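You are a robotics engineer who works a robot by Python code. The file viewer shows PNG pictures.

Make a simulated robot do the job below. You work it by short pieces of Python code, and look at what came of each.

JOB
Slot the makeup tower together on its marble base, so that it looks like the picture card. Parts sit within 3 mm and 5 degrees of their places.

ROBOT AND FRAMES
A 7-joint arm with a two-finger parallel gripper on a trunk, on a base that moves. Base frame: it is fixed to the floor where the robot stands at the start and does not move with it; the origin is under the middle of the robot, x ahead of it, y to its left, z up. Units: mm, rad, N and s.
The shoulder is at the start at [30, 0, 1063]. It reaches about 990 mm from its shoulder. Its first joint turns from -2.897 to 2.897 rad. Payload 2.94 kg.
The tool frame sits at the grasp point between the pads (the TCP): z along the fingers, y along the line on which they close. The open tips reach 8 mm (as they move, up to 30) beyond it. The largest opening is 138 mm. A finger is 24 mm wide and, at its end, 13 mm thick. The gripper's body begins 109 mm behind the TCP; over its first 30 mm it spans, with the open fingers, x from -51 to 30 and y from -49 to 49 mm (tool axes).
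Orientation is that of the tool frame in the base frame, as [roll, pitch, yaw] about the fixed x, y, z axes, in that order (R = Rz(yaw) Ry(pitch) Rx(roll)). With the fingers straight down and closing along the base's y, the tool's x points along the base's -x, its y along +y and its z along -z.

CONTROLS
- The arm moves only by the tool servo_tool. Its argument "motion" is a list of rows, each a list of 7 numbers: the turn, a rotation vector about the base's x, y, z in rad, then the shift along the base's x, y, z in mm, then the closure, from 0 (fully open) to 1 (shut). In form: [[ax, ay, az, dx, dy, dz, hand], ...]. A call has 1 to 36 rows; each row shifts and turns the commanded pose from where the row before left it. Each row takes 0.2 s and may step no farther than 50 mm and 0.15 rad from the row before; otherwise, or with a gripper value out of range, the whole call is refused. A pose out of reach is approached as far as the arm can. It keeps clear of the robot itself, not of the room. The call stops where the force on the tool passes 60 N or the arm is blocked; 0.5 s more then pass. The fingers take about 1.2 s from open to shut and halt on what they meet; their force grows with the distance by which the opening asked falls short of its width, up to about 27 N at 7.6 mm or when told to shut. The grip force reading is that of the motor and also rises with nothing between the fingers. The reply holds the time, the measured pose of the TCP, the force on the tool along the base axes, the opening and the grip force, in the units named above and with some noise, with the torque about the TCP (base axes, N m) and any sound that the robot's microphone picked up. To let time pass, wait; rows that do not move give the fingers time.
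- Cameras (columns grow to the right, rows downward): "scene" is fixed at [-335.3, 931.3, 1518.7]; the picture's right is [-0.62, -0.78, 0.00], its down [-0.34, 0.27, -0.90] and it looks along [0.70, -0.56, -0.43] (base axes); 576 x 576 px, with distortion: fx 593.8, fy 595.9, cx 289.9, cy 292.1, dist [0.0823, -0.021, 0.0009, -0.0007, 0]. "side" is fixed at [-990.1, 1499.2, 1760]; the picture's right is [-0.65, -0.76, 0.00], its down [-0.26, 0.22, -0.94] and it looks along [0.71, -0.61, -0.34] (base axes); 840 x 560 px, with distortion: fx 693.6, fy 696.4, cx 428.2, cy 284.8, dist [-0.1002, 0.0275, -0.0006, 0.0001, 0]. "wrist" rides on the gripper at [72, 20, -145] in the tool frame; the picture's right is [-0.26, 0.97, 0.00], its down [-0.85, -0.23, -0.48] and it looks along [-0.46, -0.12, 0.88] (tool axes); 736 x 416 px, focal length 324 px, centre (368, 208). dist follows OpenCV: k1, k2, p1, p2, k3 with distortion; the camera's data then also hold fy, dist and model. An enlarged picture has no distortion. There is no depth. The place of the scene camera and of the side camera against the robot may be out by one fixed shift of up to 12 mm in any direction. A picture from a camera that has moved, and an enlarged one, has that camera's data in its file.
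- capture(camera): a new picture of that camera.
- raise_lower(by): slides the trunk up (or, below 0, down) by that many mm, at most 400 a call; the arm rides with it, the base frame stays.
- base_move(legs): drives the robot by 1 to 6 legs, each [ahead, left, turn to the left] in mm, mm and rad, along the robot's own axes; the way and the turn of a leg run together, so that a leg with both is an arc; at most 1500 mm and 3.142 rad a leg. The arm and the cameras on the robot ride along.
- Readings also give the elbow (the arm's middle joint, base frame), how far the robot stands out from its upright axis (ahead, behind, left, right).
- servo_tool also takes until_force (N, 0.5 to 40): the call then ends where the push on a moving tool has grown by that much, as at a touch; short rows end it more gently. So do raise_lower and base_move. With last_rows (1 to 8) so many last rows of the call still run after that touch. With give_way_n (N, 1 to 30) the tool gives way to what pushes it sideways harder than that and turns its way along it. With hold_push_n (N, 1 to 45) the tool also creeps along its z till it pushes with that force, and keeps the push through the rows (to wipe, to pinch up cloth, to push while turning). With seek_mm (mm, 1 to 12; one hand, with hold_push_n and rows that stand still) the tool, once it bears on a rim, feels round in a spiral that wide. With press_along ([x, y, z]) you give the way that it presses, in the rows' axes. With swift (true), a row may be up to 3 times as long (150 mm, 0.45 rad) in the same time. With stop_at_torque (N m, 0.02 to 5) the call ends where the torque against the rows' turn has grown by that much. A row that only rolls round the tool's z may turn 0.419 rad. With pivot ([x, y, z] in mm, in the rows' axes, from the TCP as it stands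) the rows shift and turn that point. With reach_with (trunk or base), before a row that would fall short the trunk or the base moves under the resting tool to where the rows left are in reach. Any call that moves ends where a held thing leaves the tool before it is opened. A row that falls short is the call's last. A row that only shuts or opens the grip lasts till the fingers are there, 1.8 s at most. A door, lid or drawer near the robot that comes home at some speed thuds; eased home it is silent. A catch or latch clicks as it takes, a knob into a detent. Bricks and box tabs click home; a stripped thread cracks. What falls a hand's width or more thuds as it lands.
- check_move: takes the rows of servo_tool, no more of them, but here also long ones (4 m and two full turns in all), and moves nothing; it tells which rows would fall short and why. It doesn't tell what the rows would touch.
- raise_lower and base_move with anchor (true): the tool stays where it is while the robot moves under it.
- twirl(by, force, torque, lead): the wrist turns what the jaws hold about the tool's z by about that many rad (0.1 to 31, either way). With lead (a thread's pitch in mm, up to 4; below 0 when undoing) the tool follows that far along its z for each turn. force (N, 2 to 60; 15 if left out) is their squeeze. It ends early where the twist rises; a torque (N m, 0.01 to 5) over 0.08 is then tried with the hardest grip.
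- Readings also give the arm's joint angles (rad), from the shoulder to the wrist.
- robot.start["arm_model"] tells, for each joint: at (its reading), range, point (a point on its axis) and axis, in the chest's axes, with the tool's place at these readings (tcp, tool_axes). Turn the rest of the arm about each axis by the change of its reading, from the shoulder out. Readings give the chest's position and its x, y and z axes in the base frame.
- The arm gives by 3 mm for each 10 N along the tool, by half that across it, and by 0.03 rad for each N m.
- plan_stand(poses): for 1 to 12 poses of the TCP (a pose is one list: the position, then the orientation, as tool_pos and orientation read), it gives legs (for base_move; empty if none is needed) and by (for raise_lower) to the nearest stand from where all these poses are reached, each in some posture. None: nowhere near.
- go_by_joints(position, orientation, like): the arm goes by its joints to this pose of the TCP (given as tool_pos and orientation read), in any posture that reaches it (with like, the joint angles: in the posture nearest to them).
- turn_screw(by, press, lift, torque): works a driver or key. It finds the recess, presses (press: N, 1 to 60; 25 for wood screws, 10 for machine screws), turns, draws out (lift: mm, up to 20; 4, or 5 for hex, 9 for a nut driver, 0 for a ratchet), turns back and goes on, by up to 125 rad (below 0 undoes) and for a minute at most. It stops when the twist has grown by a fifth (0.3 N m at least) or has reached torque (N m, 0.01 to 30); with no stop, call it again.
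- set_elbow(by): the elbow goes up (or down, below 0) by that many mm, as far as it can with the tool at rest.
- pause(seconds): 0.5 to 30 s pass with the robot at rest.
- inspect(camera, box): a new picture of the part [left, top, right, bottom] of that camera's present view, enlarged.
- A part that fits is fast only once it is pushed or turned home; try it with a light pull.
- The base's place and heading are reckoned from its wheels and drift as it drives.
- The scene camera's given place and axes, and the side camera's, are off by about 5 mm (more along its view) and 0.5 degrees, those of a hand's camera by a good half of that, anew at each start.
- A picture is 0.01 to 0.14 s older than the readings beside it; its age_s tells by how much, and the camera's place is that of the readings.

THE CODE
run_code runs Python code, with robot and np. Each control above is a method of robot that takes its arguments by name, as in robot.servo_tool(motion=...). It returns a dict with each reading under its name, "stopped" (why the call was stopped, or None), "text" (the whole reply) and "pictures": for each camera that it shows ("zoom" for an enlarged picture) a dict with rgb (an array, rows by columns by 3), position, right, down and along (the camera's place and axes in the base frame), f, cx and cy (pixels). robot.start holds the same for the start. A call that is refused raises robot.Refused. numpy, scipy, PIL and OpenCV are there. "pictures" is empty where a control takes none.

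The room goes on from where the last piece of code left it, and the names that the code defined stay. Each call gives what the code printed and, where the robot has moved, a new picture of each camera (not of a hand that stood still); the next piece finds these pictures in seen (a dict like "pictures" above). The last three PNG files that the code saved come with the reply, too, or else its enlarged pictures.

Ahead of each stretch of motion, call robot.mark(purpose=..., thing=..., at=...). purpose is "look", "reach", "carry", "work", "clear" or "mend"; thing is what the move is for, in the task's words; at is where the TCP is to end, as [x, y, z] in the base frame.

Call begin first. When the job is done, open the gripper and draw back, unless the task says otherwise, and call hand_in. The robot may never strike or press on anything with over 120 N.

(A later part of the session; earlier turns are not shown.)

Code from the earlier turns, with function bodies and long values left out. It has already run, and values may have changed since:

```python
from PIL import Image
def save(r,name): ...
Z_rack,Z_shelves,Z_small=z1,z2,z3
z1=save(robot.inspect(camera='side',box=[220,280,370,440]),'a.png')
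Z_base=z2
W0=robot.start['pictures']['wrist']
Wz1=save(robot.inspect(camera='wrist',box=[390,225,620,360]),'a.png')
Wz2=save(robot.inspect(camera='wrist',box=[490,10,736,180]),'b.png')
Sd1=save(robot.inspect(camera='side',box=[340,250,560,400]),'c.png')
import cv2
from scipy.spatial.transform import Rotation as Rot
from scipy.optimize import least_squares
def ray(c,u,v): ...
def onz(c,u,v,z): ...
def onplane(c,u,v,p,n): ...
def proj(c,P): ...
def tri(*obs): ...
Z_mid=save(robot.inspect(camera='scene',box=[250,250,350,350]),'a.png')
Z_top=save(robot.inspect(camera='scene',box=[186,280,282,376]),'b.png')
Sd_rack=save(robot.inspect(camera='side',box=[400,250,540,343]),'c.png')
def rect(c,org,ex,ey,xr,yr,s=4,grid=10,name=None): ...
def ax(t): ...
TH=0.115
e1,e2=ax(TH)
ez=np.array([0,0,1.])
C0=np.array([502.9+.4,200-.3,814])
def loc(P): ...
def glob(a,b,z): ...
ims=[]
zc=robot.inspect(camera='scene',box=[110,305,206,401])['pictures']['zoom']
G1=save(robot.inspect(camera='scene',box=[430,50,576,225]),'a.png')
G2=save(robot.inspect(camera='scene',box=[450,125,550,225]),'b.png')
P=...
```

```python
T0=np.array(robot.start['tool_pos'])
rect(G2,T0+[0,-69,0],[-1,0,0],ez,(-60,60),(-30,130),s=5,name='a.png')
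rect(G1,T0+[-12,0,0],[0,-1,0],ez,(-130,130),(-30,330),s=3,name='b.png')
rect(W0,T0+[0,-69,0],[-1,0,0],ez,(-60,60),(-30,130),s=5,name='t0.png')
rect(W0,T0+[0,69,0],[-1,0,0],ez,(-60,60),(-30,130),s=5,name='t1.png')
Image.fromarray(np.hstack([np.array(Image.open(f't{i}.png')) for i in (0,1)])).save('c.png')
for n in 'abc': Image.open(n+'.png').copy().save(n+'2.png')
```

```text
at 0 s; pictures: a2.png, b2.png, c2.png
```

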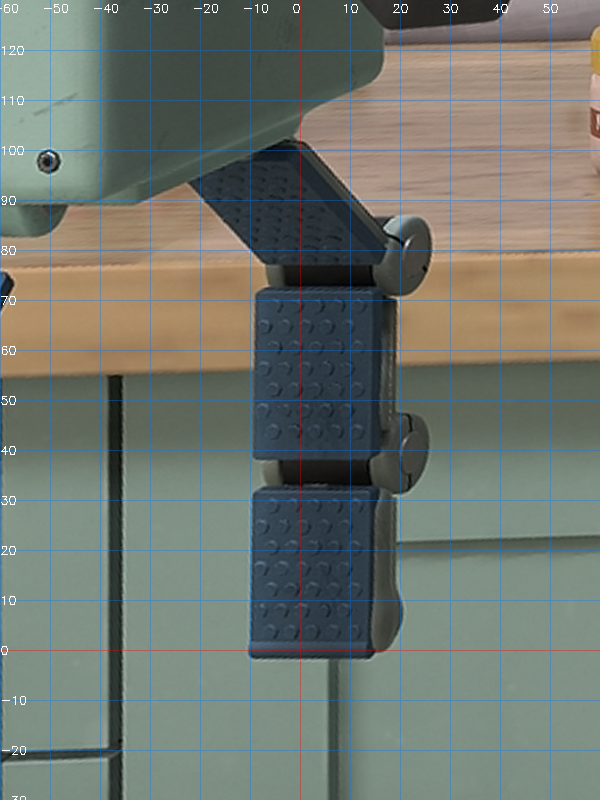

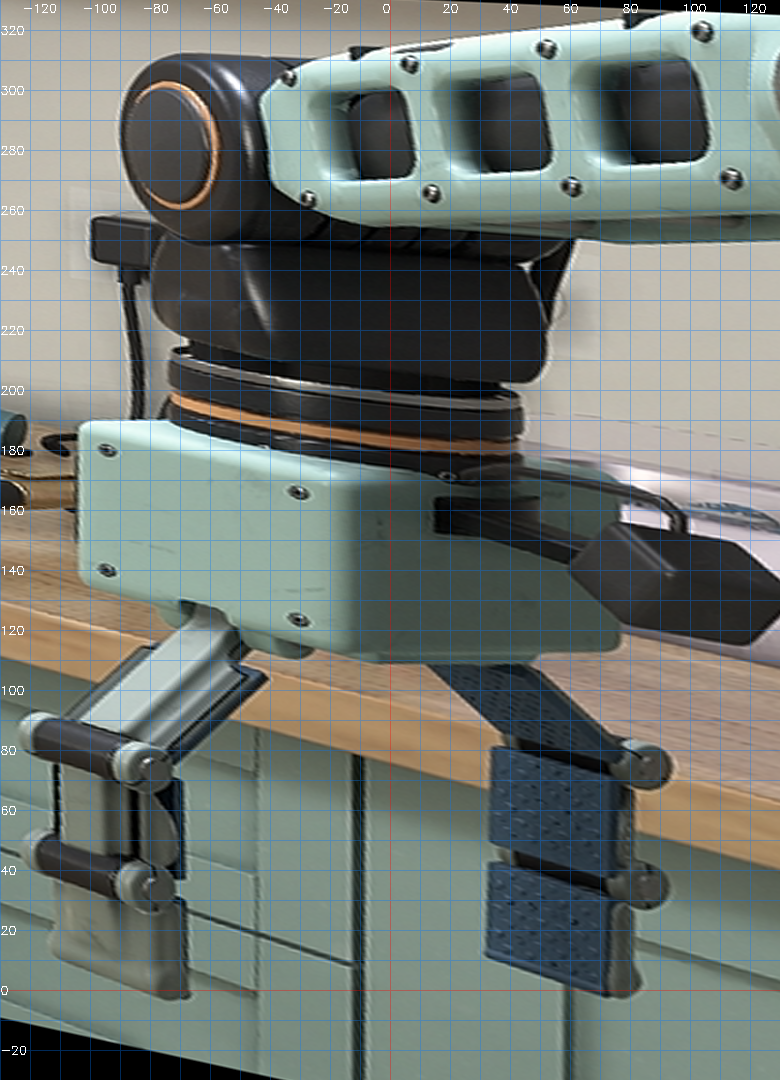

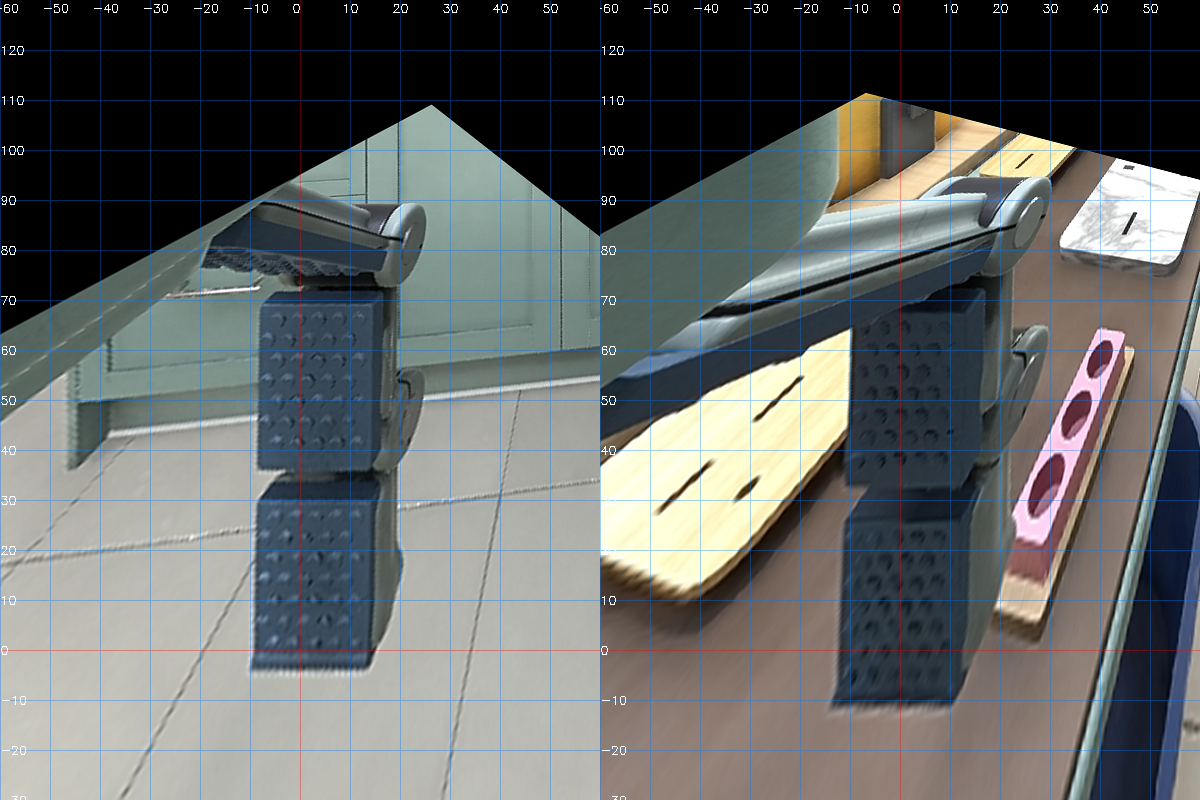

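```python
F1=save(robot.inspect(camera='side',box=[350,310,725,560]),'a.png')
F2=save(robot.inspect(camera='scene',box=[216,216,576,576]),'b.png')
F3=save(robot.inspect(camera='wrist',box=[270,0,630,203]),'c.png')
am=robot.start['arm_model']
Q0=np.array(am['at']);PT=np.array(am['point']);AX=np.array(am['axis']);AX/=np.linalg.norm(AX,axis=1)[:,None]
RNG=np.array(am['range'])
def fk(q,allp=False):
    R=np.eye(3);t=np.zeros(3);pts=[]
    for i in range(7):
        pts.append(R@PT[i]+t)
        Ri=Rot.from_rotvec(AX[i]*(q[i]-Q0[i])).as_matrix()
        t=t+R@(PT[i]-Ri@PT[i]);R=R@Ri
    p=R@np.array(am['tcp'])+t;Rt=R@np.array(am['tool_axes']).T
    return (p,Rt,np.array(pts)) if allp else (p,Rt)
RD=np.diag([-1.,1,-1])
def Rz(t): return Rot.from_rotvec([0,0,t]).as_matrix()
def rpy(R): return Rot.from_matrix(R).as_euler('xyz')
def Rof(r): return Rot.from_euler('xyz',r['orientation']).as_matrix()
RA=Rz(TH-np.pi/2)@RD
def pose(p,R): return [*map(float,p),*map(float,rpy(R))]
print(robot.plan_stand(poses=[pose(glob(269.8,-426,905),RA),pose(glob(269.8,-426,1040),RA),pose(glob(0,0,905),RA)])['text'])
```

```text
legs: [[150.0, -225.0, 0.0]]
by: 100.0
at 0 s; pictures: scene, wrist, side, a.png, b.png, c.png
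```

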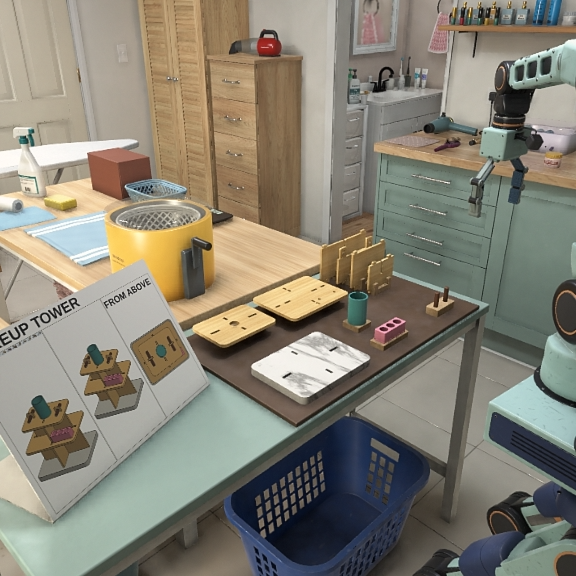

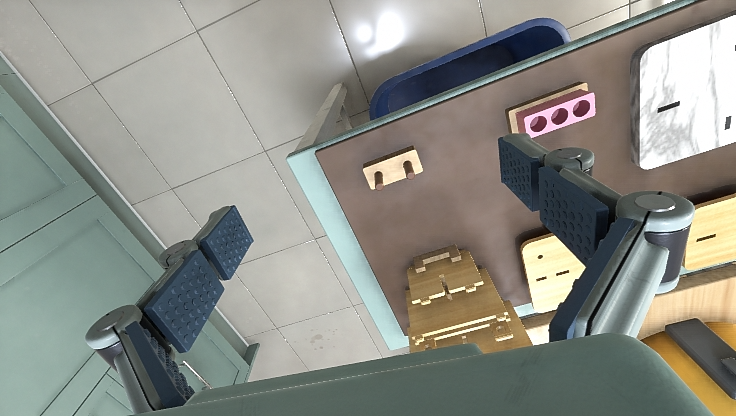

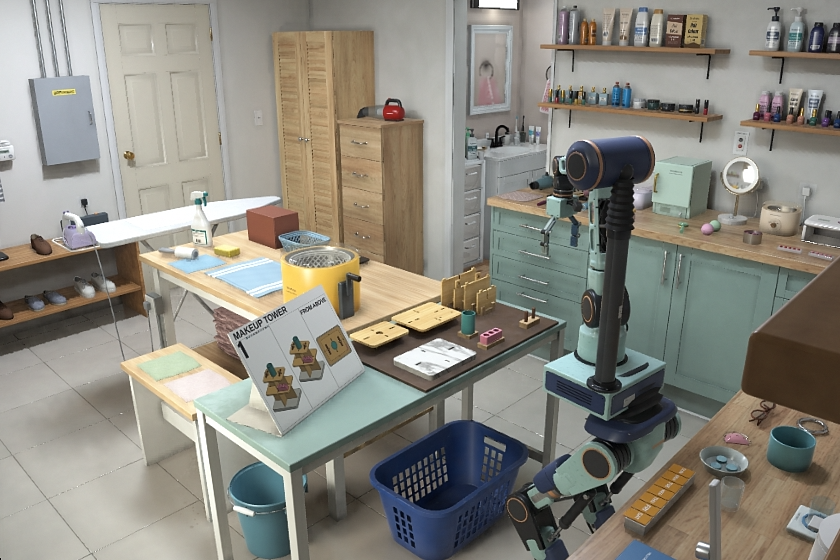

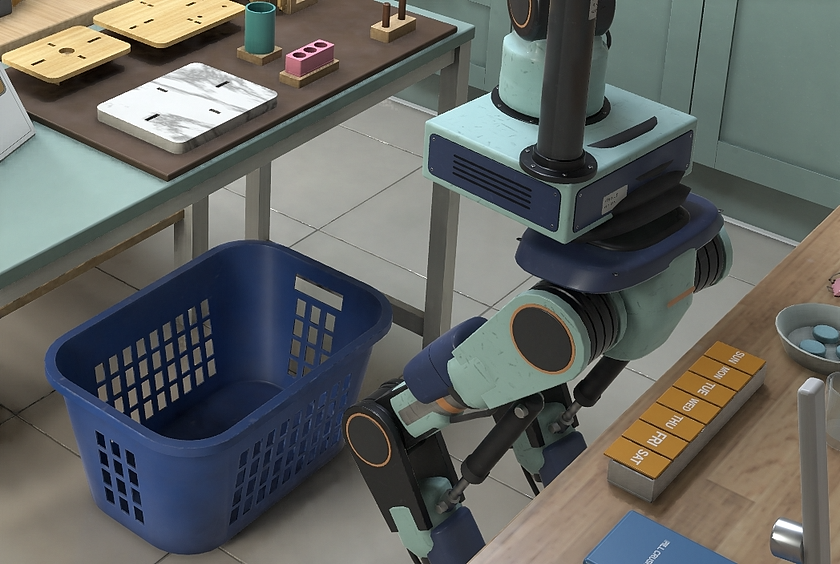

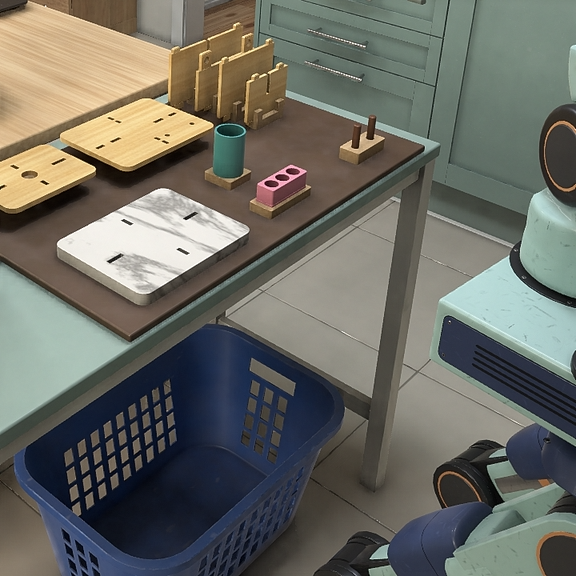

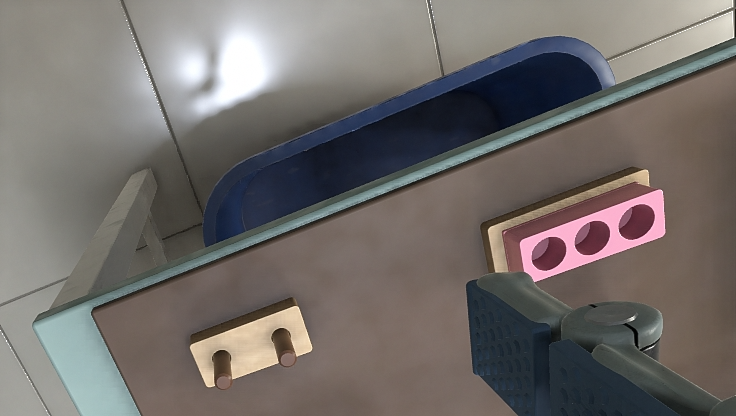

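```python
print('table corner',tri((F2,439,144),(F3,35,322)))
print('mat corner',tri((F2,424,147),(F3,94,310)))
print('leg foot',onz(F2,374,491,0),onz(F3,150,170,0),onz(F3,132,176,0))
for z in (250,300,330):
    print(z,'basket',onz(F3,250,157,z),onz(F3,540,38,z),'| scene',onz(F2,335,432,z),onz(F2,200,565,z),onz(F2,300,362,z))
print('knee R',tri((F2,458,488),(F1,455,372)), onplane(F2,458,488,[0,-70,0],[0,1,0]),onplane(F2,433,480,[0,-70,0],[0,1,0]))
for y in (130,160,190): print('knee L',onplane(F1,367,437,[0,y,0],[0,1,0]),onplane(F1,344,425,[0,y,0],[0,1,0]),'hip',onplane(F1,542,340,[0,y,0],[0,1,0]))
print('platform',tri((F2,440,300),(F1,426,124)))
for z in (780,800,820):print(onz(F1,426,124,z),onz(F1,572,186,z),onz(F1,697,119,z),onz(F1,558,160,z))
for z in (850,900,950):print('counter',onz(F1,470,564,z),onz(F1,840,205,z))
print('cabinet foot',onz(F2,430,215,0),onz(F2,510,250,0))
print('mat front corner',onz(F2,130,336,795),loc(onz(F2,130,336,795)))
print('card',loc(onz(z1,669,318,788)) if 0 else '')
```

```text
table corner (array([ 452.15, -385.4 ,  788.44]), array([1.26, 1.26]))
mat corner (array([ 451.4 , -339.17,  798.06]), array([0.47, 0.47]))
leg foot [ 464.08 -369.65    0.  ] [ 458.04 -356.1     0.  ] [ 459.24 -389.93    0.  ]
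250 basket [ 451.74 -190.06  250.  ] [410.03 205.92 250.  ] | scene [ 464.41 -212.19  250.  ] [408.03 175.9  250.  ] [ 635.55 -309.46  250.  ]
300 basket [ 445.39 -191.97  300.  ] [405.78 184.12 300.  ] | scene [ 432.89 -167.13  300.  ] [378.73 205.67 300.  ] [ 597.29 -260.56  300.  ]
330 basket [ 441.58 -193.11  330.  ] [403.22 171.04 330.  ] | scene [ 413.98 -140.09  330.  ] [361.16 223.53 330.  ] [ 574.34 -231.22  330.  ]
knee R (array([185.79, -99.16, 391.04]), array([30.81, 30.81])) [149.45 -70.   463.25] [188.21 -70.   447.19]
knee L [186.67 130.   365.72] [231.36 130.   360.16] hip [-85.56 130.   671.55]
knee L [160.88 160.   396.26] [204.6  160.   390.84] hip [-105.38  160.    695.4 ]
knee L [135.1  190.   426.81] [177.83 190.   421.51] hip [-125.2   190.    719.24]
platform (array([122.74, 118.5 , 885.7 ]), array([3.05, 3.05]))
[255.75 -42.67 780.  ] [ 10.8  -50.11 780.  ] [  11.62 -353.29  780.  ] [ 66.67 -96.32 780.  ]
[230.32 -11.2  800.  ] [ -9.63 -18.49 800.  ] [  -8.83 -315.48  800.  ] [ 45.11 -63.76 800.  ]
[204.9   20.26 820.  ] [-30.06  13.13 820.  ] [ -29.27 -277.67  820.  ] [ 23.54 -31.2  820.  ]
counter [-388.75  661.27  850.  ] [-297.44 -145.21  850.  ]
counter [-421.79  707.31  900.  ] [-335.5   -54.86  900.  ]
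counter [-454.83  753.35  950.  ] [-373.55   35.49  950.  ]
cabinet foot [ 1039.14 -1376.29     0.  ] [  781.01 -1390.72     0.  ]
mat front corner [376.44 345.6  795.  ] [-109.28  159.49  795.  ]
card
at 0 s; pictures: none, as the robot has not moved
```

```python
from scipy.ndimage import map_coordinates, gaussian_filter
def T4(R=np.eye(3),p=(0,0,0)):
    T=np.eye(4);T[:3,:3]=R;T[:3,3]=p;return T
def dT(x): return T4(Rot.from_rotvec(x[3:6]).as_matrix(),x[:3])
def app(T,P): return np.asarray(P)@T[:3,:3].T+T[:3,3]
def camT(c):
    M=np.stack([c['right'],c['down'],c['along']],1);U,_,V=np.linalg.svd(M);return T4(U@V,c['position'])
def withT(c,T):
    d=dict(c);d.update(position=T[:3,3],right=T[:3,0],down=T[:3,1],along=T[:3,2]);return d
# part frames: x = normal of panel (or short axis), y = long axis, z up; origin at lower shoulder (panels) or top face (plates)
def panel(hw,h,bt,bl,tt,tl,slot_top,ch=2.0):
    E=[];B=[];t=3
    def seg(y0,z0,y1,z1):
        for x in(-t,t):E.append([(x,y0,z0),(x,y1,z1)])
    for s in(-1,1):
        seg(s*hw,0,s*hw,h);E.append([(-t,s*hw,h),(t,s*hw,h)]);E.append([(-t,s*hw,0),(t,s*hw,0)])
        seg(s*hw,h,s*tt[1],h);seg(s*tt[0],h,s*6,h)
        seg(s*hw,0,s*bt[1],0);seg(s*bt[0],0,s*6,0)
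        for y in tt:seg(s*y,h,s*y,h+tl-ch)
        for y in bt:seg(s*y,0,s*y,-bl+ch)
        if slot_top:seg(s*3.3,h/2,s*3.3,h-3)
        else:seg(s*3.3,3,s*3.3,h/2)
        for (y0,y1,z0,z1) in((3.3,hw,0,h),(*tt,h-1,h+tl),(*bt,-bl,1)):
            B.append([(-t,min(s*y0,s*y1),z0),(t,max(s*y0,s*y1),z1)])
    B.append([(-t,-5,0 if slot_top else h/2),(t,5,h/2 if slot_top else h)])
    return dict(E=np.array(E,float),B=np.array(B,float))
def circ(x,y,z,r,n=20):
    a=np.linspace(0,2*np.pi,n+1);r=r/np.cos(np.pi/n)**.67
    return [[(x+r*np.cos(a[i]),y+r*np.sin(a[i]),z),(x+r*np.cos(a[i+1]),y+r*np.sin(a[i+1]),z)] for i in range(n)]
def plate(hx,hy,t,sy,sx,holes=(),r=17,low=True):
    E=[]
    for z in((0,-t) if low else (0,)):
        for s in(-1,1):
            E.append([(s*hx,-hy+r,z),(s*hx,hy-r,z)]);E.append([(-hx+r,s*hy,z),(hx-r,s*hy,z)])
    def rc(x,y,a,b):
        c=[(x-a,y-b,0),(x+a,y-b,0),(x+a,y+b,0),(x-a,y+b,0)]
        for i in range(4):E.append([c[i],c[(i+1)%4]])
    for s in(-1,1):
        for c,w in sy:rc(0,s*c,3.3,w/2+.3)
        for c,w in sx:rc(s*c,0,w/2+.3,3.3)
    for x,y,rr in holes:E+=circ(x,y,0,rr,12 if rr<6 else 20)
    return dict(E=np.array(E,float),B=np.array([[(-hx,-hy+r*.4,-t),(hx,hy-r*.4,0)],[(-hx+r*.4,-hy,-t),(hx-r*.4,hy,0)]],float))
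M=dict(A=panel(97,100,(62,88),12,(76,92),7.5,True),B=panel(71,100,(43,61),12,(55,67),7.5,False),
       C=panel(53,75,(39,49),7.5,(27,41),7.5,True),D=panel(77,75,(40,60),7.5,(45,71),30,False),
       base=plate(85,110,18,[(75,26)],[(52,18)],low=False),
       mid=plate(80,105,8,[(84,16),(50,20)],[(61,12),(44,10)],[(-46,-20,4.3),(-46,-80,4.3)]),
       top=plate(62,85,8,[(58,26)],[(34,14)],[(0,0,12.3)]))
POSE={k:T4(Rz(TH),glob(*v)) for k,v in dict(A=(269.8,-426.2,812.5),B=(179.2,-425.2,813),C=(133.1,-423.6,813.5),D=(225.6,-426.8,812),base=(0,0,814),mid=(213.5,-189.6,835),top=(223.2,30.4,835)).items()}
def tipz(op): return 8+np.sqrt(61.2**2-(op/2+8-30)**2)-np.sqrt(61.2**2-47**2)
def gripboxes(op,m=2.5):
    h=op/2;t=tipz(op);B=[[(-53,-51,-190),(32,51,-103)],[(-50,-50,-320),(50,50,-190)]]
    for s in(-1,1):
        for (x,y0,y1,z0,z1) in((12,h,h+13,t-78,t),(17,h,h+18,t-46,t-26),(17,h,h+18,t-86,t-66)):
            B.append([(-x-m,min(s*y0,s*y1)-m,z0-m),(x+m,max(s*y0,s*y1)+m,z1+m)])
        for f in np.linspace(0.1,1,6):
            y=s*((h+8)*(1-f)+30*f);z=(t-76)*(1-f)-108*f
            B.append([(-13-m,y-10-m,z-9-m),(13+m,y+10+m,z+9+m)])
    return np.array(B,float)
def hits(o,P,T,B,sh=0.25):
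    Ti=np.linalg.inv(T);o=app(Ti,o);D=app(Ti,P)-o;D=np.where(abs(D)<1e-9,1e-9,D)
    out=np.zeros(len(P),bool)
    for lo,hi in B:
        t0=(lo+sh-o)/D;t1=(hi-sh-o)/D
        a=np.minimum(t0,t1).max(1);b=np.maximum(t0,t1).min(1)
        out|=(a<b)&(a<1)&(b>0)
    return out
def samples(k,step=2.0):
    P=[];D=[]
    for a,b in M[k]['E']:
        L=np.linalg.norm(b-a)
        if L<1:continue
        n=max(1,int((L-1)/step))
        for f in (np.arange(n)+.5)/n:
            P.append(a+(b-a)*(.5+(f-.5)*(L-1)/L));D.append((b-a)/L)
    return np.array(P),np.array(D)
def visible(c,k,poses,grip=None,step=2.0):
    P,D=samples(k,step);W=app(poses[k],P);o=np.array(c['position'])
    v=(W-o)@c['along']>20
    for j in poses:
        if j in M:v&=~hits(o,W,poses[j],M[j]['B'],.15 if j==k else -.3)
    if grip is not None:v&=~hits(o,W,grip[0],gripboxes(grip[1]),0)
    uv=proj(c,W);H,Wd=c['rgb'].shape[:2]
    v&=(uv[:,0]>6)&(uv[:,0]<Wd-6)&(uv[:,1]>6)&(uv[:,1]<H-6)
    return P[v],D[v]
PXO=0.5
def match(c,k,poses,grip=None,rng=6,step=2.0,thr=3):
    P,D=visible(c,k,poses,grip,step)
    if len(P)==0:return None
    T=poses[k];uv=proj(c,app(T,P));t=proj(c,app(T,P+D*.5))-uv;t/=np.linalg.norm(t,axis=1)[:,None]+1e-9
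    n=np.stack([-t[:,1],t[:,0]],1);s=np.arange(-rng,rng+.01,.25)
    if 'sm' not in c:c['sm']=gaussian_filter(c['rgb'].astype(np.float32),(.7,.7,0))
    prof=0
    for w in(-1.5,0,1.5):
        q=uv[:,None]+n[:,None]*s[None,:,None]+t[:,None]*w-PXO
        prof=prof+np.stack([map_coordinates(c['sm'][...,i],[q[...,1],q[...,0]],order=1,mode='nearest') for i in range(3)],-1)/3
    g=np.linalg.norm(gaussian_filter(prof,(0,2,0),order=(0,1,0)),axis=2)*4
    pk=np.zeros_like(g,bool);pk[:,1:-1]=(g[:,1:-1]>=g[:,:-2])&(g[:,1:-1]>g[:,2:])
    sc=np.where(pk&(g>thr),np.sqrt(g)*np.exp(-.5*(s/(rng*.7))**2),0);i=sc.argmax(1);r=np.arange(len(P));ok=sc[r,i]>0
    i=np.clip(i,1,len(s)-2);a,b,d=g[r,i-1],g[r,i],g[r,i+1];off=s[i]+.25*np.clip(.5*(a-d)/(a-2*b+d-1e-9),-1,1)
    return P[ok],(uv+n*off[:,None])[ok],n[ok]
def draw(c,poses,keys=None,grip=None,name=None,s=2):
    im=cv2.resize(c['rgb'],None,fx=s,fy=s,interpolation=cv2.INTER_CUBIC)
    for k in keys or [k for k in poses if k in M]:
        P,_=visible(c,k,poses,grip,1.5)
        if len(P):
            for u,v in proj(c,app(poses[k],P)):cv2.circle(im,(int((u*s-.5)*16),int((v*s-.5)*16)),14,(255,0,0),-1,cv2.LINE_AA,4)
    if name:Image.fromarray(im).save(name)
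    return im
def toolT(r): return T4(Rof(r),r['tool_pos'])
CAM=dict(scene=np.zeros(6),side=np.zeros(6),wrist=np.zeros(6))
def view(c,cam,r=None,stand=0):
    c['sm']=gaussian_filter(c['rgb'].astype(np.float32),(.7,.7,0))
    return dict(c=c,cam=cam,tool=toolT(r) if r else None,op=r['opening'] if r else 0,stand=stand,t=r['time'] if r else 0)
S=robot.start
V0=[view(c,'scene',S) for c in(Z_rack,Z_mid,Z_top,Z_base)]+[view(c,'side',S) for c in(Sd1,Sd_rack)]+[view(c,'wrist',S) for c in(Wz1,Wz2)]
HE=np.linalg.inv(toolT(S))@camT(W0);print(HE)
rs=[robot.capture(camera='wrist') for _ in range(4)]
print(rs[0].keys(),rs[0]['text'])
for r in rs: print(r['pictures']['wrist']['position'],r['pictures']['wrist']['along']*100)
```

```text
[[  -0.26   -0.85   -0.46   71.69]
 [   0.96   -0.23   -0.12   19.26]
 [  -0.     -0.48    0.88 -146.21]
 [   0.      0.      0.      1.  ]]
dict_keys(['stopped', 'text', 'taken', 'pictures']) taken
[ 325.3 -228.  1245.2] [ 46.   -12.47 -87.91]
[ 325.3 -228.  1245.2] [ 46.   -12.47 -87.91]
[ 325.3 -228.  1245.2] [ 46.   -12.47 -87.91]
[ 325.3 -228.  1245.2] [ 46.   -12.47 -87.91]
at 0 s; pictures: none, as the robot has not moved
```

```python
HE=T4(RD.T@camT(W0)[:3,:3],[72,20,-145]);HEi=np.linalg.inv(HE)
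def toolnow(): return camT(robot.capture(camera='wrist')['pictures']['wrist'])@HEi
for v in V0:v['tool']=camT(W0)@HEi
STAND={0:np.zeros(6)}
SC=np.array([600.,0,850])
def standT(x): return T4(p=SC)@dT(x)@T4(p=-SC)
# each view has 'st': part -> instance name ; INST[name]=dict(T,held)
INST={k+'0':dict(T=POSE[k].copy(),held=False) for k in POSE}
STATE={k:k+'0' for k in POSE}
for v in V0:v['st']=dict(STATE)
def vcam(v,CAM_=None,ST=None):
    CAM_=CAM_ or CAM;ST=ST or STAND
    if 'T0' not in v:v['T0']=camT(v['c'])
    T=v['T0']@dT(CAM_[v['cam']])
    if v['cam']=='wrist':T=standT(ST[v['stand']])@T
    return withT(v['c'],T)
def vpose(v,k,I=None,ST=None):
    i=(I or INST)[v['st'][k]]
    return standT((ST or STAND)[v['stand']])@v['tool']@i['T'] if i['held'] else i['T']
def vgrip(v): return (standT(STAND[v['stand']])@v['tool'],v['op'])
PRI=dict(scene=np.array([8,8,12,.009,.009,.009]),side=np.array([8,8,12,.009,.009,.009]),wrist=np.array([2.5,2.5,3,.005,.005,.005]))
def bundle(views,free,cams=(),stands=(),rngs=(8,5,3),keys=None,verbose=True,step=2.5,sdof=(0,1,5),ret=False):
    for rng in rngs:
        obs=[]
        for v in views:
            c=vcam(v);ps={k:vpose(v,k) for k in v['st']}
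            for k in v['st']:
                if keys and k not in keys:continue
                if len(M[k]['E'])==0:continue
                m=match(c,k,ps,vgrip(v),rng,step)
                if m is not None and len(m[0]):obs.append((v,k,m))
        idx=[('i',n,d) for n,ds in free.items() for d in ds]+[('c',n,d) for n in cams for d in range(6)]+[('s',n,d) for n in stands for d in sdof]
        sc=np.array([1 if d<3 else .003 for _,_,d in idx])
        def unpack(x):
            x=x*sc;di={n:np.zeros(6) for n in free};C={n:CAM[n].copy() for n in CAM};ST={n:STAND[n].copy() for n in STAND}
            for (t,n,d),val in zip(idx,x):
                {'i':di,'c':C,'s':ST}[t][n][d]+=val
            I=dict(INST)
            for n in free:I[n]=dict(INST[n],T=INST[n]['T']@dT(di[n]))
            return I,C,ST
        def res(x,split=False):
            I,C,ST=unpack(x);out=[];cc={}
            for v,k,(P,uv,n) in obs:
                if id(v) not in cc:cc[id(v)]=vcam(v,C,ST)
                out.append(((proj(cc[id(v)],app(vpose(v,k,I,ST),P))-uv)*n).sum(1))
            if split:return out
            e=np.concatenate(out);s0=max(.5,rng/6);e=np.sign(e)*s0*np.sqrt(np.log1p((e/s0)**2))
            return np.concatenate([e]+[C[n]/PRI[n]*1.5 for n in cams]+[x*.03])
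        sol=least_squares(res,np.zeros(len(idx)),diff_step=None,max_nfev=25)
        rr=res(sol.x,True);I,C,ST=unpack(sol.x);INST.update(I);CAM.update(C);STAND.update(ST)
    if verbose:
        for v in views:print(v['cam'],round(v['t'],1),' '.join(f"{k}:{len(e)}/{np.median(abs(e)):.2f}" for (vv,k,m),e in zip(obs,rr) if vv is v))
        for n in cams:print(n,CAM[n][:3],CAM[n][3:]*1000)
        for n in stands:print('stand',n,STAND[n][:3],STAND[n][3:]*1000)
        for n in free:
            T=INST[n]['T'];print(n,T[:3,3],Rot.from_matrix(T[:3,:3]).as_rotvec()*1000, '' if INST[n]['held'] else loc(T[:3,3]))
def show(v,name,s=2,keys=None): return draw(vcam(v),{k:vpose(v,k) for k in v['st']},keys,vgrip(v),name,s)
R4=(0,1,2,5)
# rough start for the side and wrist cameras from clicked points
pts=[(glob(0,-75,814),Sd1,(423,368)),(glob(0,75,814),Sd1,(302,425)),(app(POSE['top'],[0,0,0]),Sd1,(153.5,310.5)),(app(POSE['mid'],[-46,-80,0]),Sd1,(427.5,234)),(app(POSE['A'],[0,-84,107.5]),Sd_rack,(438,109)),(app(POSE['C'],[0,-34,82.5]),Sd_rack,(554,214))]
f=lambda x:np.concatenate([proj(withT(c,camT(c)@dT(x)),P)-uv for P,c,uv in pts]+[x/PRI['side']])
CAM['side']=least_squares(f,np.zeros(6),x_scale=PRI['side']).x;print(f(CAM['side']))
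pts=[(glob(0,-75,814),Wz2,(571.5,237)),(glob(52,0,814),Wz2,(716.5,276)),(app(POSE['mid'],[-46,-80,0]),Wz1,(476.5,98)),(app(POSE['mid'],[0,-50,0]),Wz1,(546,147.5)),(app(POSE['C'],[0,-34,82.5]),Wz1,(124,240)),(app(POSE['B'],[0,61,107.5]),Wz1,(357,290))]
f=lambda x:np.concatenate([proj(withT(c,camT(c)@dT(x)),P)-uv for P,c,uv in pts]+[x/PRI['wrist']*.5])
CAM['wrist']=least_squares(f,np.zeros(6),x_scale=PRI['side']).x;print(f(CAM['wrist']),CAM['wrist'])
import time;t=time.time()
bundle(V0,{n:R4 for n in INST},cams=('scene','side','wrist'),rngs=(5,4,3,2.5));print(time.time()-t)
show(V0[0],'a.png');show(V0[6],'b.png');show(V0[5],'c.png');
```

```text
[ 0.13  0.17  0.08  0.16  0.49  0.08 -1.67 -0.86  0.09  0.46  0.51 -0.2   0.08 -0.11  0.2   0.45 -0.21  0.05]
[-0.46 -0.12  0.27 -0.02  0.12  0.33 -0.05 -0.9   0.54 -1.02 -0.47  1.65 -0.63  0.68 -0.28 -0.31  0.21 -0.32] [-3.15  3.39 -1.66 -0.    0.   -0.  ]
scene 0.0 A:231/0.12 B:223/0.23 C:191/0.13 D:169/0.19 mid:243/0.05
scene 0.0 A:88/0.15 D:103/0.19 base:87/0.06 mid:496/0.06 top:103/0.07
scene 0.0 base:46/0.06 mid:129/0.06 top:363/0.05
scene 0.0 base:340/0.05 mid:257/0.06 top:127/0.09
side 0.0 A:222/0.10 B:202/0.16 C:196/0.17 D:148/0.17 base:340/0.07 mid:496/0.07 top:363/0.06
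side 0.0 A:223/0.11 B:201/0.16 C:192/0.18 D:147/0.26 base:32/0.23 mid:451/0.09 top:33/0.11
wrist 0.0 B:35/0.46 C:121/0.45 mid:1/0.60
wrist 0.0 base:165/0.20
scene [-2.79 -1.   -5.21] [-3.37 -0.31  1.23]
side [-2.28 -4.72 -6.96] [ 0.98 -1.93  0.02]
wrist [-0.57 -0.29  0.96] [-1.03  3.98 -0.36]
A0 [ 817.18 -186.27  809.46] [  0.     0.   109.22] [ 267.52 -419.44  809.46]
B0 [ 728.48 -197.24  809.21] [  0.     0.   104.99] [ 178.15 -420.16  809.21]
C0 [ 683.95 -202.4   809.07] [  0.     0.   103.82] [ 133.32 -420.17  809.07]
D0 [ 774.7  -193.55  808.26] [  0.     0.   107.09] [ 224.49 -421.8   808.26]
base0 [502.69 204.12 810.87] [  0.    0.  112.5] [ -0.1    4.46 810.87]
mid0 [737.29  39.72 831.13] [  0.     0.   112.23] [ 214.09 -185.77  831.13]
top0 [722.57 259.45 831.21] [  0.     0.   112.28] [224.67  34.19 831.21]
4.498233318328857
at 0 s; pictures: a.png, b.png, c.png
```

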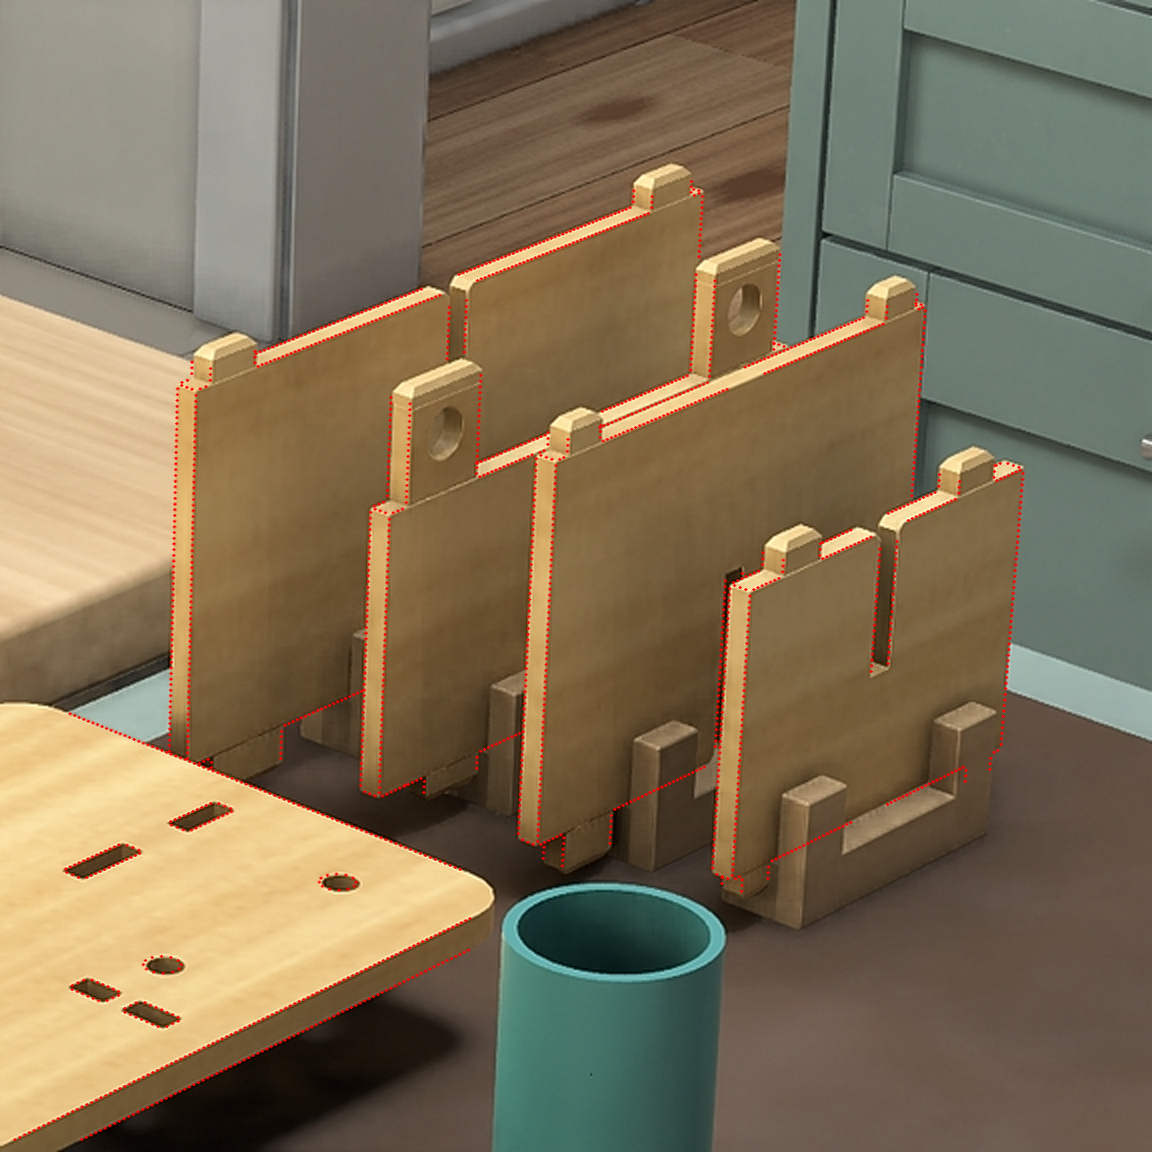

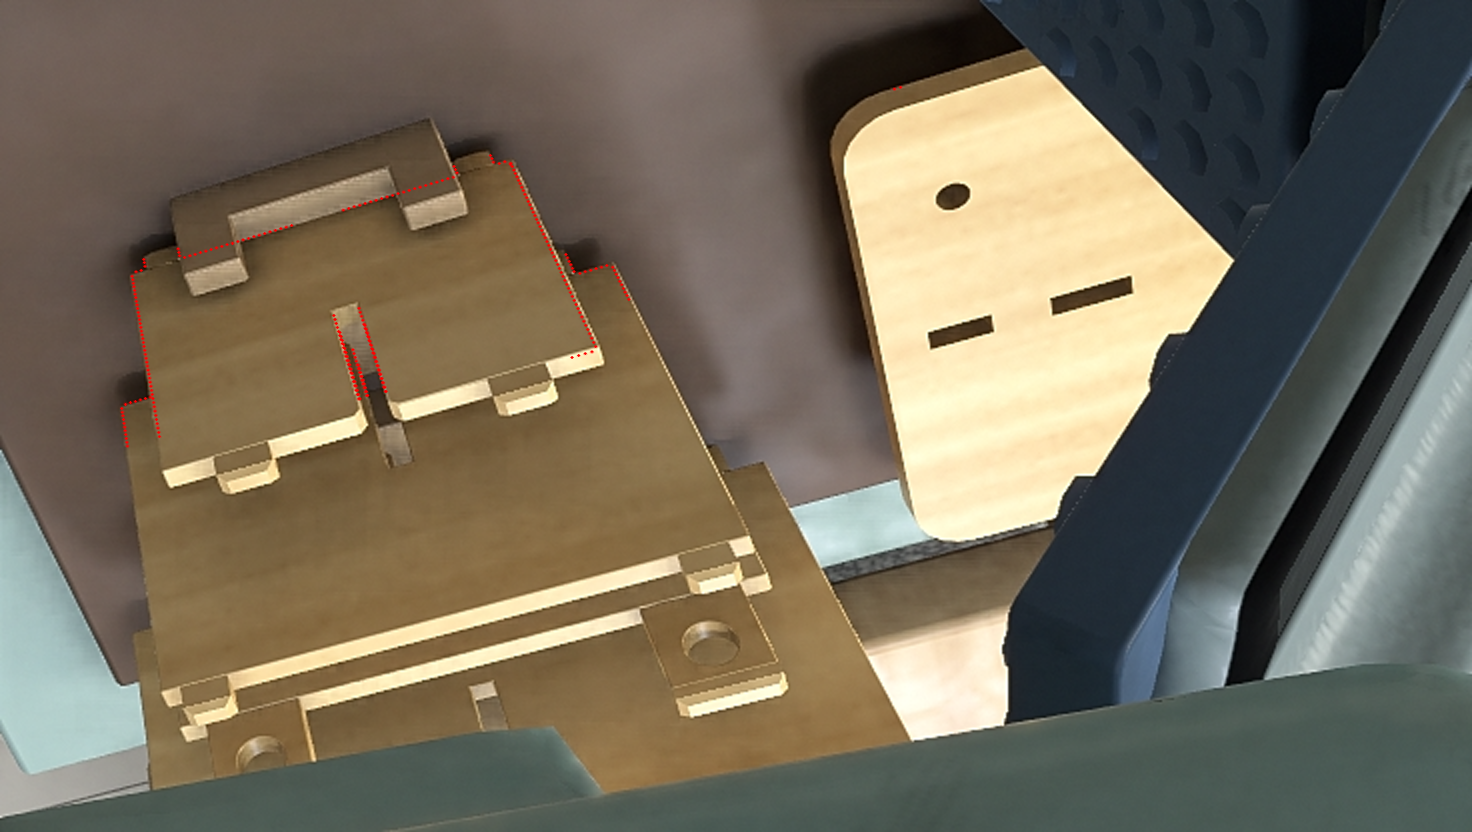

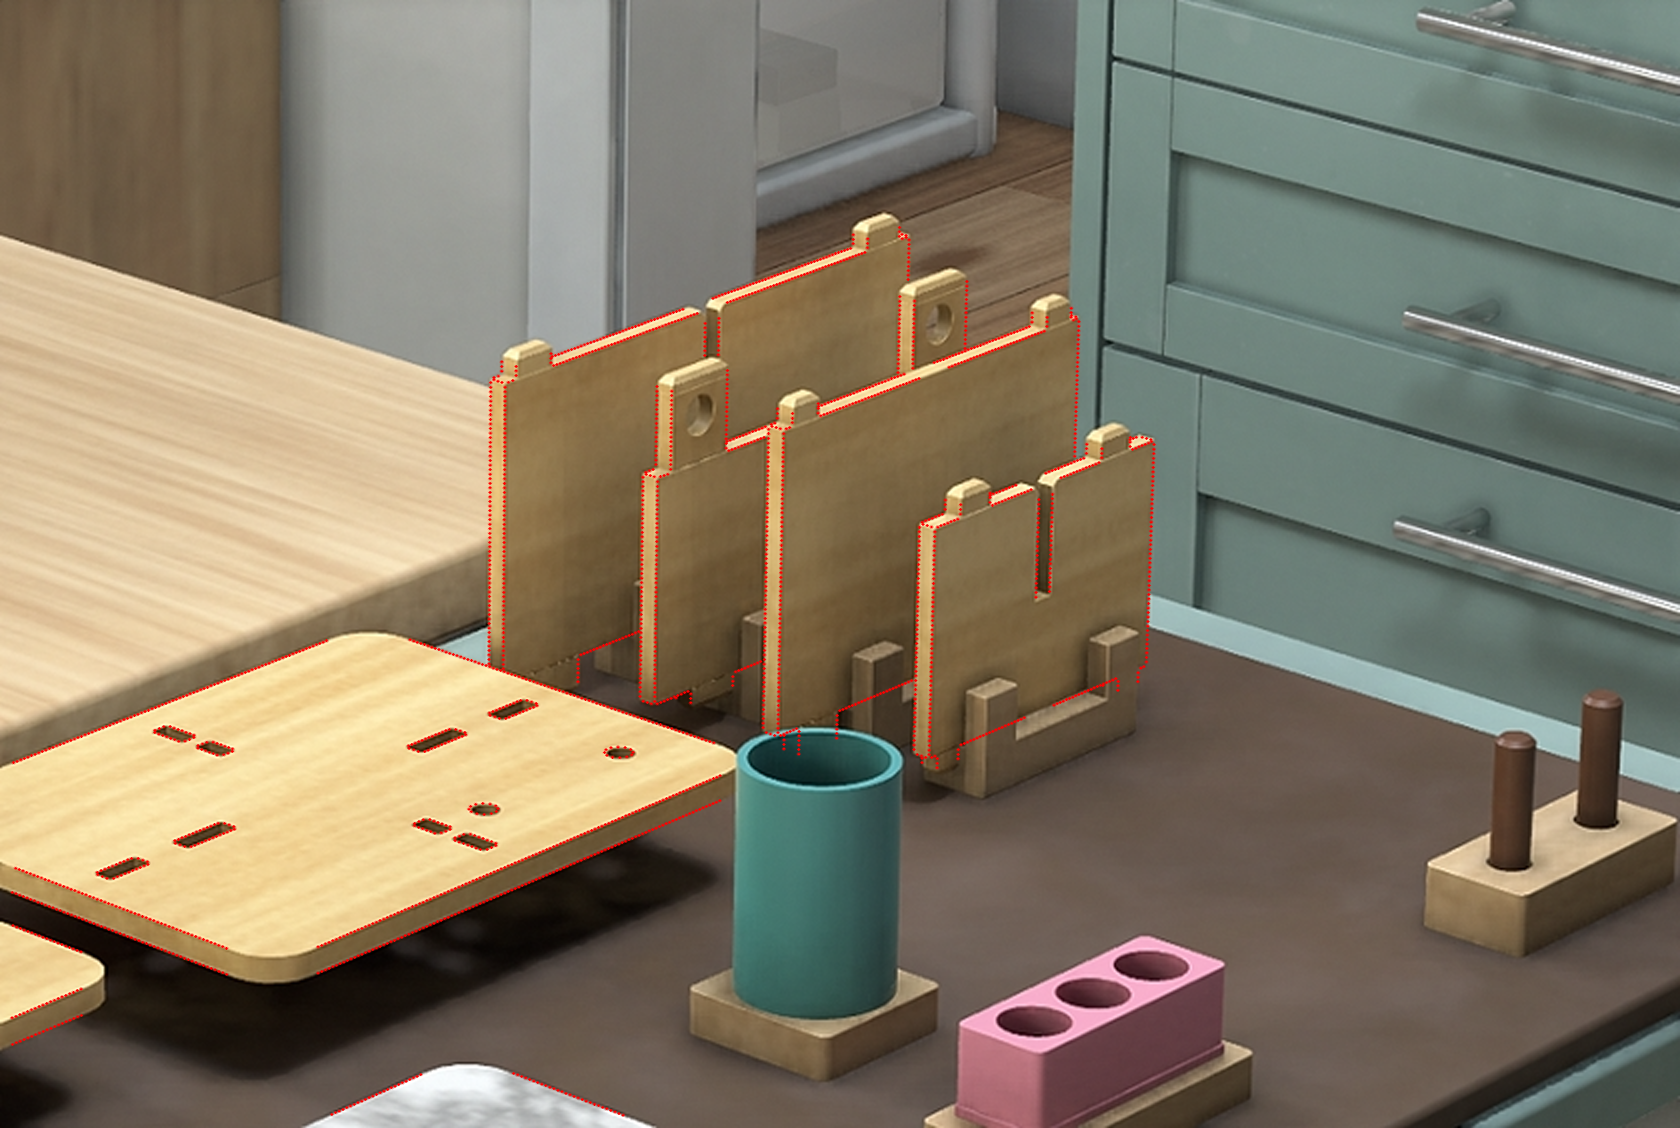

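```python
def gripboxes(op,m=1.5):
    h=op/2;t=tipz(op);B=[[(-52,-50,-190),(30,50,-108)],[(-50,-50,-320),(50,50,-190)]]
    for s in(-1,1):
        for (x,y0,y1,z0,z1) in((12,h,h+13,t-78,t),(16,h+1,h+18,t-46,t-27),(16,h+1,h+18,t-86,t-67)):
            B.append([(-x-m,min(s*y0,s*y1)-m,z0-m),(x+m,max(s*y0,s*y1)+m,z1+m)])
        for f in np.linspace(0.1,1,10):
            y=s*((h+8)*(1-f)+30*f);z=(t-76)*(1-f)-108*f
            B.append([(-12-m,y-7-m,z-6-m),(12+m,y+7+m,z+6+m)])
    return np.array(B,float)
R5=(0,1,2,4,5)
bundle(V0,{n:(R5 if n[0] in 'ABCD' else R4) for n in INST},cams=('scene','side','wrist'),rngs=(5,3,2.5))
TH=0.1123;e1,e2=ax(TH);C0=INST['base0']['T'][:3,3].copy()
def Rtool(z,y):
    z=np.array(z,float);z/=np.linalg.norm(z);y=np.array(y,float);y=y-z*(y@z);y/=np.linalg.norm(y);return np.stack([np.cross(y,z),y,z],1)
def ik(p,R,q0,chest):
    def f(q):
        pp,RR=fk(q);return np.concatenate([pp+chest-p,300*Rot.from_matrix(RR@R.T).as_rotvec(),.5*(q-q0)])
    s=least_squares(f,np.clip(q0,RNG[:,0]+1e-3,RNG[:,1]-1e-3),bounds=(RNG[:,0],RNG[:,1]));return s.x,np.linalg.norm(s.fun[:6])
print('max reach',max(np.linalg.norm(fk([0,0,0,q,0,0,0],True)[2][5]-PT[1]) for q in np.linspace(.035,1,30)), np.linalg.norm(fk([0,0,0,2.565,0,0,0],True)[2][5]-PT[1]))
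RA=Rtool(-ez,e1);RB=Rtool(-ez,e2)
def hd(ph,tilt=0): return (np.cos(ph)*e1+np.sin(ph)*e2)*np.cos(tilt)-ez*np.sin(tilt)
ph=np.radians(20)
KP=[('A pick',glob(267.5,-424,897),RA),('A up',glob(267.5,-424,985),RA),('A place',glob(0,0,900),RA),('B place',glob(0,0,1020),RB),
('mid pick',glob(155,-265,840),Rtool(hd(ph,.14),ez)),('mid place',glob(-59,-75,915),Rtool(hd(ph),ez)),
('mid pick2',glob(155,-265,840),Rtool(hd(ph,.14),-ez)),('mid place2',glob(-59,-75,915),Rtool(hd(ph),-ez)),
('pink',glob(-52,-218,850),RA),('top pick',glob(224.7,30,832),Rtool(hd(np.pi/2,.8),e1)),('top place',glob(0,0,1040),Rtool(hd(np.pi/2,.8),e1)),
('pin pick',glob(-53,-480,848),Rtool(e2,e1)),('pin in',glob(-50,58,1030),RB),('cup',glob(0,0,1100),RA)]
chest=np.array([145,-300,1063.5])
for n,p,R in KP:
    w=p-272*R[:,2]-chest-PT[1];q0=Q0.copy();q0[0]=-np.arctan2(w[1],w[0]);q0[6]=0
    q,e=ik(p,R,q0,chest);print(n,p.round(0),'wrist d',round(np.linalg.norm(w)),q,round(e,2))
```

```text
scene 0.0 A:231/0.11 B:222/0.24 C:190/0.16 D:171/0.20 mid:243/0.06
scene 0.0 A:89/0.20 D:103/0.25 base:87/0.06 mid:496/0.06 top:103/0.08
scene 0.0 base:46/0.09 mid:129/0.06 top:363/0.06
scene 0.0 base:340/0.05 mid:257/0.05 top:127/0.09
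side 0.0 A:222/0.07 B:202/0.15 C:195/0.18 D:149/0.17 base:340/0.08 mid:496/0.07 top:363/0.06
side 0.0 A:223/0.10 B:201/0.16 C:191/0.21 D:148/0.25 base:32/0.18 mid:451/0.10 top:33/0.12
wrist 0.0 A:5/0.25 B:120/0.55 C:188/0.33 D:1/0.35 mid:57/0.10
wrist 0.0 base:170/0.31
scene [-2.91 -0.31 -7.02] [-3.18  0.94  1.92]
side [-3.52 -3.63 -8.52] [ 1.34 -0.64  0.67]
wrist [-0.77 -0.14  0.9 ] [ 2.2   4.78 -1.85]
A0 [ 814.09 -186.25  810.16] [  0.14  -2.59 108.49] [ 264.45 -419.06  810.16]
B0 [ 724.49 -196.43  810.23] [ -0.01   0.11 103.49] [ 174.28 -418.9   810.23]
C0 [ 680.66 -202.03  809.81] [  0.12  -2.26 103.3 ] [ 130.09 -419.43  809.81]
D0 [ 771.33 -192.81  809.3 ] [  0.41  -7.65 109.53] [ 221.22 -420.67  809.3 ]
base0 [500.41 204.16 811.2 ] [  0.     0.   111.31] [ -2.36   4.76 811.2 ]
mid0 [734.32  39.8  831.81] [  0.     0.   110.79] [ 211.15 -185.35  831.81]
top0 [720.11 259.34 831.75] [  0.     0.   110.89] [222.22  34.37 831.75]
max reach 713.3133681080657 267.5972351506514
A pick [ 814. -187.  897.] wrist d 657 [-0.32  0.94 -0.31  0.99  0.26  1.24  1.51] 0.0
A up [ 814. -187.  985.] wrist d 677 [-0.29  0.88 -0.28  0.83  0.22  1.45  1.54] 0.0
A place [500. 204. 900.] wrist d 610 [-1.3   0.82 -0.51  1.28  0.4   1.14  2.21] 0.0
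B place [ 500.  204. 1020.] wrist d 642 [-1.1   0.67 -0.19  1.09  0.12  1.38  0.82] 0.0
mid pick [684. -42. 840.] wrist d 354 [ 0.27  1.25  0.69  2.3   2.86  1.48 -2.29] 0.02
mid place [450. 123. 915.] wrist d 338 [-1.94  0.97 -0.47  2.35  1.14 -1.27  1.83] 0.01
mid pick2 [684. -42. 840.] wrist d 354 [-1.13  1.19 -0.61  2.3   0.27 -1.49 -0.95] 0.0
mid place2 [450. 123. 915.] wrist d 338 [-1.53  0.88 -0.07  2.35 -2.11  1.57  1.67] 0.0
pink [473. -18. 850.] wrist d 414 [-1.27  0.47 -0.6   2.09  0.41  0.69  1.85] 0.0
top pick [720. 259. 832.] wrist d 678 [-0.54  1.22  0.09  0.82  0.8   0.89  1.56] 0.0
top place [ 500.  204. 1040.] wrist d 499 [-0.81  0.35 -0.09  1.78  1.    0.78  1.54] 0.0
pin pick [ 502. -279.  848.] wrist d 486 [0.75 1.14 0.16 1.84 0.77 1.59 0.22] 0.0
pin in [ 444.  256. 1030.] wrist d 662 [-1.22  0.74 -0.2   0.95  0.13  1.46  0.94] 0.0
cup [ 500.  204. 1100.] wrist d 675 [-1.18  0.7  -0.42  0.85  0.26  1.63  2.33] 0.0
at 0 s; pictures: none, as the robot has not moved
```

```python
def brief(r):
    print({k:(np.round(r[k],3).tolist() if not isinstance(r[k],(str,type(None))) else r[k]) for k in r if k in('stopped','time','tool_pos','orientation','ft_force','ft_torque','opening','finger_force','joint angles','robot x, y, heading','chest position')})
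    ex=[k for k in r if k not in('stopped','text','time','tool_pos','orientation','ft_force','ft_torque','opening','finger_force','joint angles','elbow','trunk travel left (down, up)','robot x, y, heading','stands out','chest position','chest axes','pictures')]
    for k in ex:print('  ',k,':',r[k])
robot.mark(purpose='reach',thing='long lower panel',at=[814,-186,897])
r=robot.base_move(legs=[[140,-300,0]]);brief(r)
print(toolnow())
```

```text
{'stopped': None, 'time': 3.3, 'tool_pos': [535.7, -549.8, 1098.9], 'orientation': [-3.141, 0.0, -3.139], 'ft_force': [-0.8, 0.0, 0.4], 'ft_torque': [-0.02, -0.01, 0.03], 'opening': 137.9, 'finger_force': 0.0, 'joint angles': [0.55, 0.168, -0.052, 1.62, 0.009, 1.356, -0.602], 'robot x, y, heading': [140.5, -296.9, 0.002], 'chest position': [138.2, -301.7, 1062.2]}
[[  -1.     -0.      0.    536.01]
 [  -0.      1.     -0.   -548.82]
 [  -0.     -0.     -1.   1099.94]
 [   0.      0.      0.      1.  ]]
at 3 s; pictures: scene, wrist, side
```

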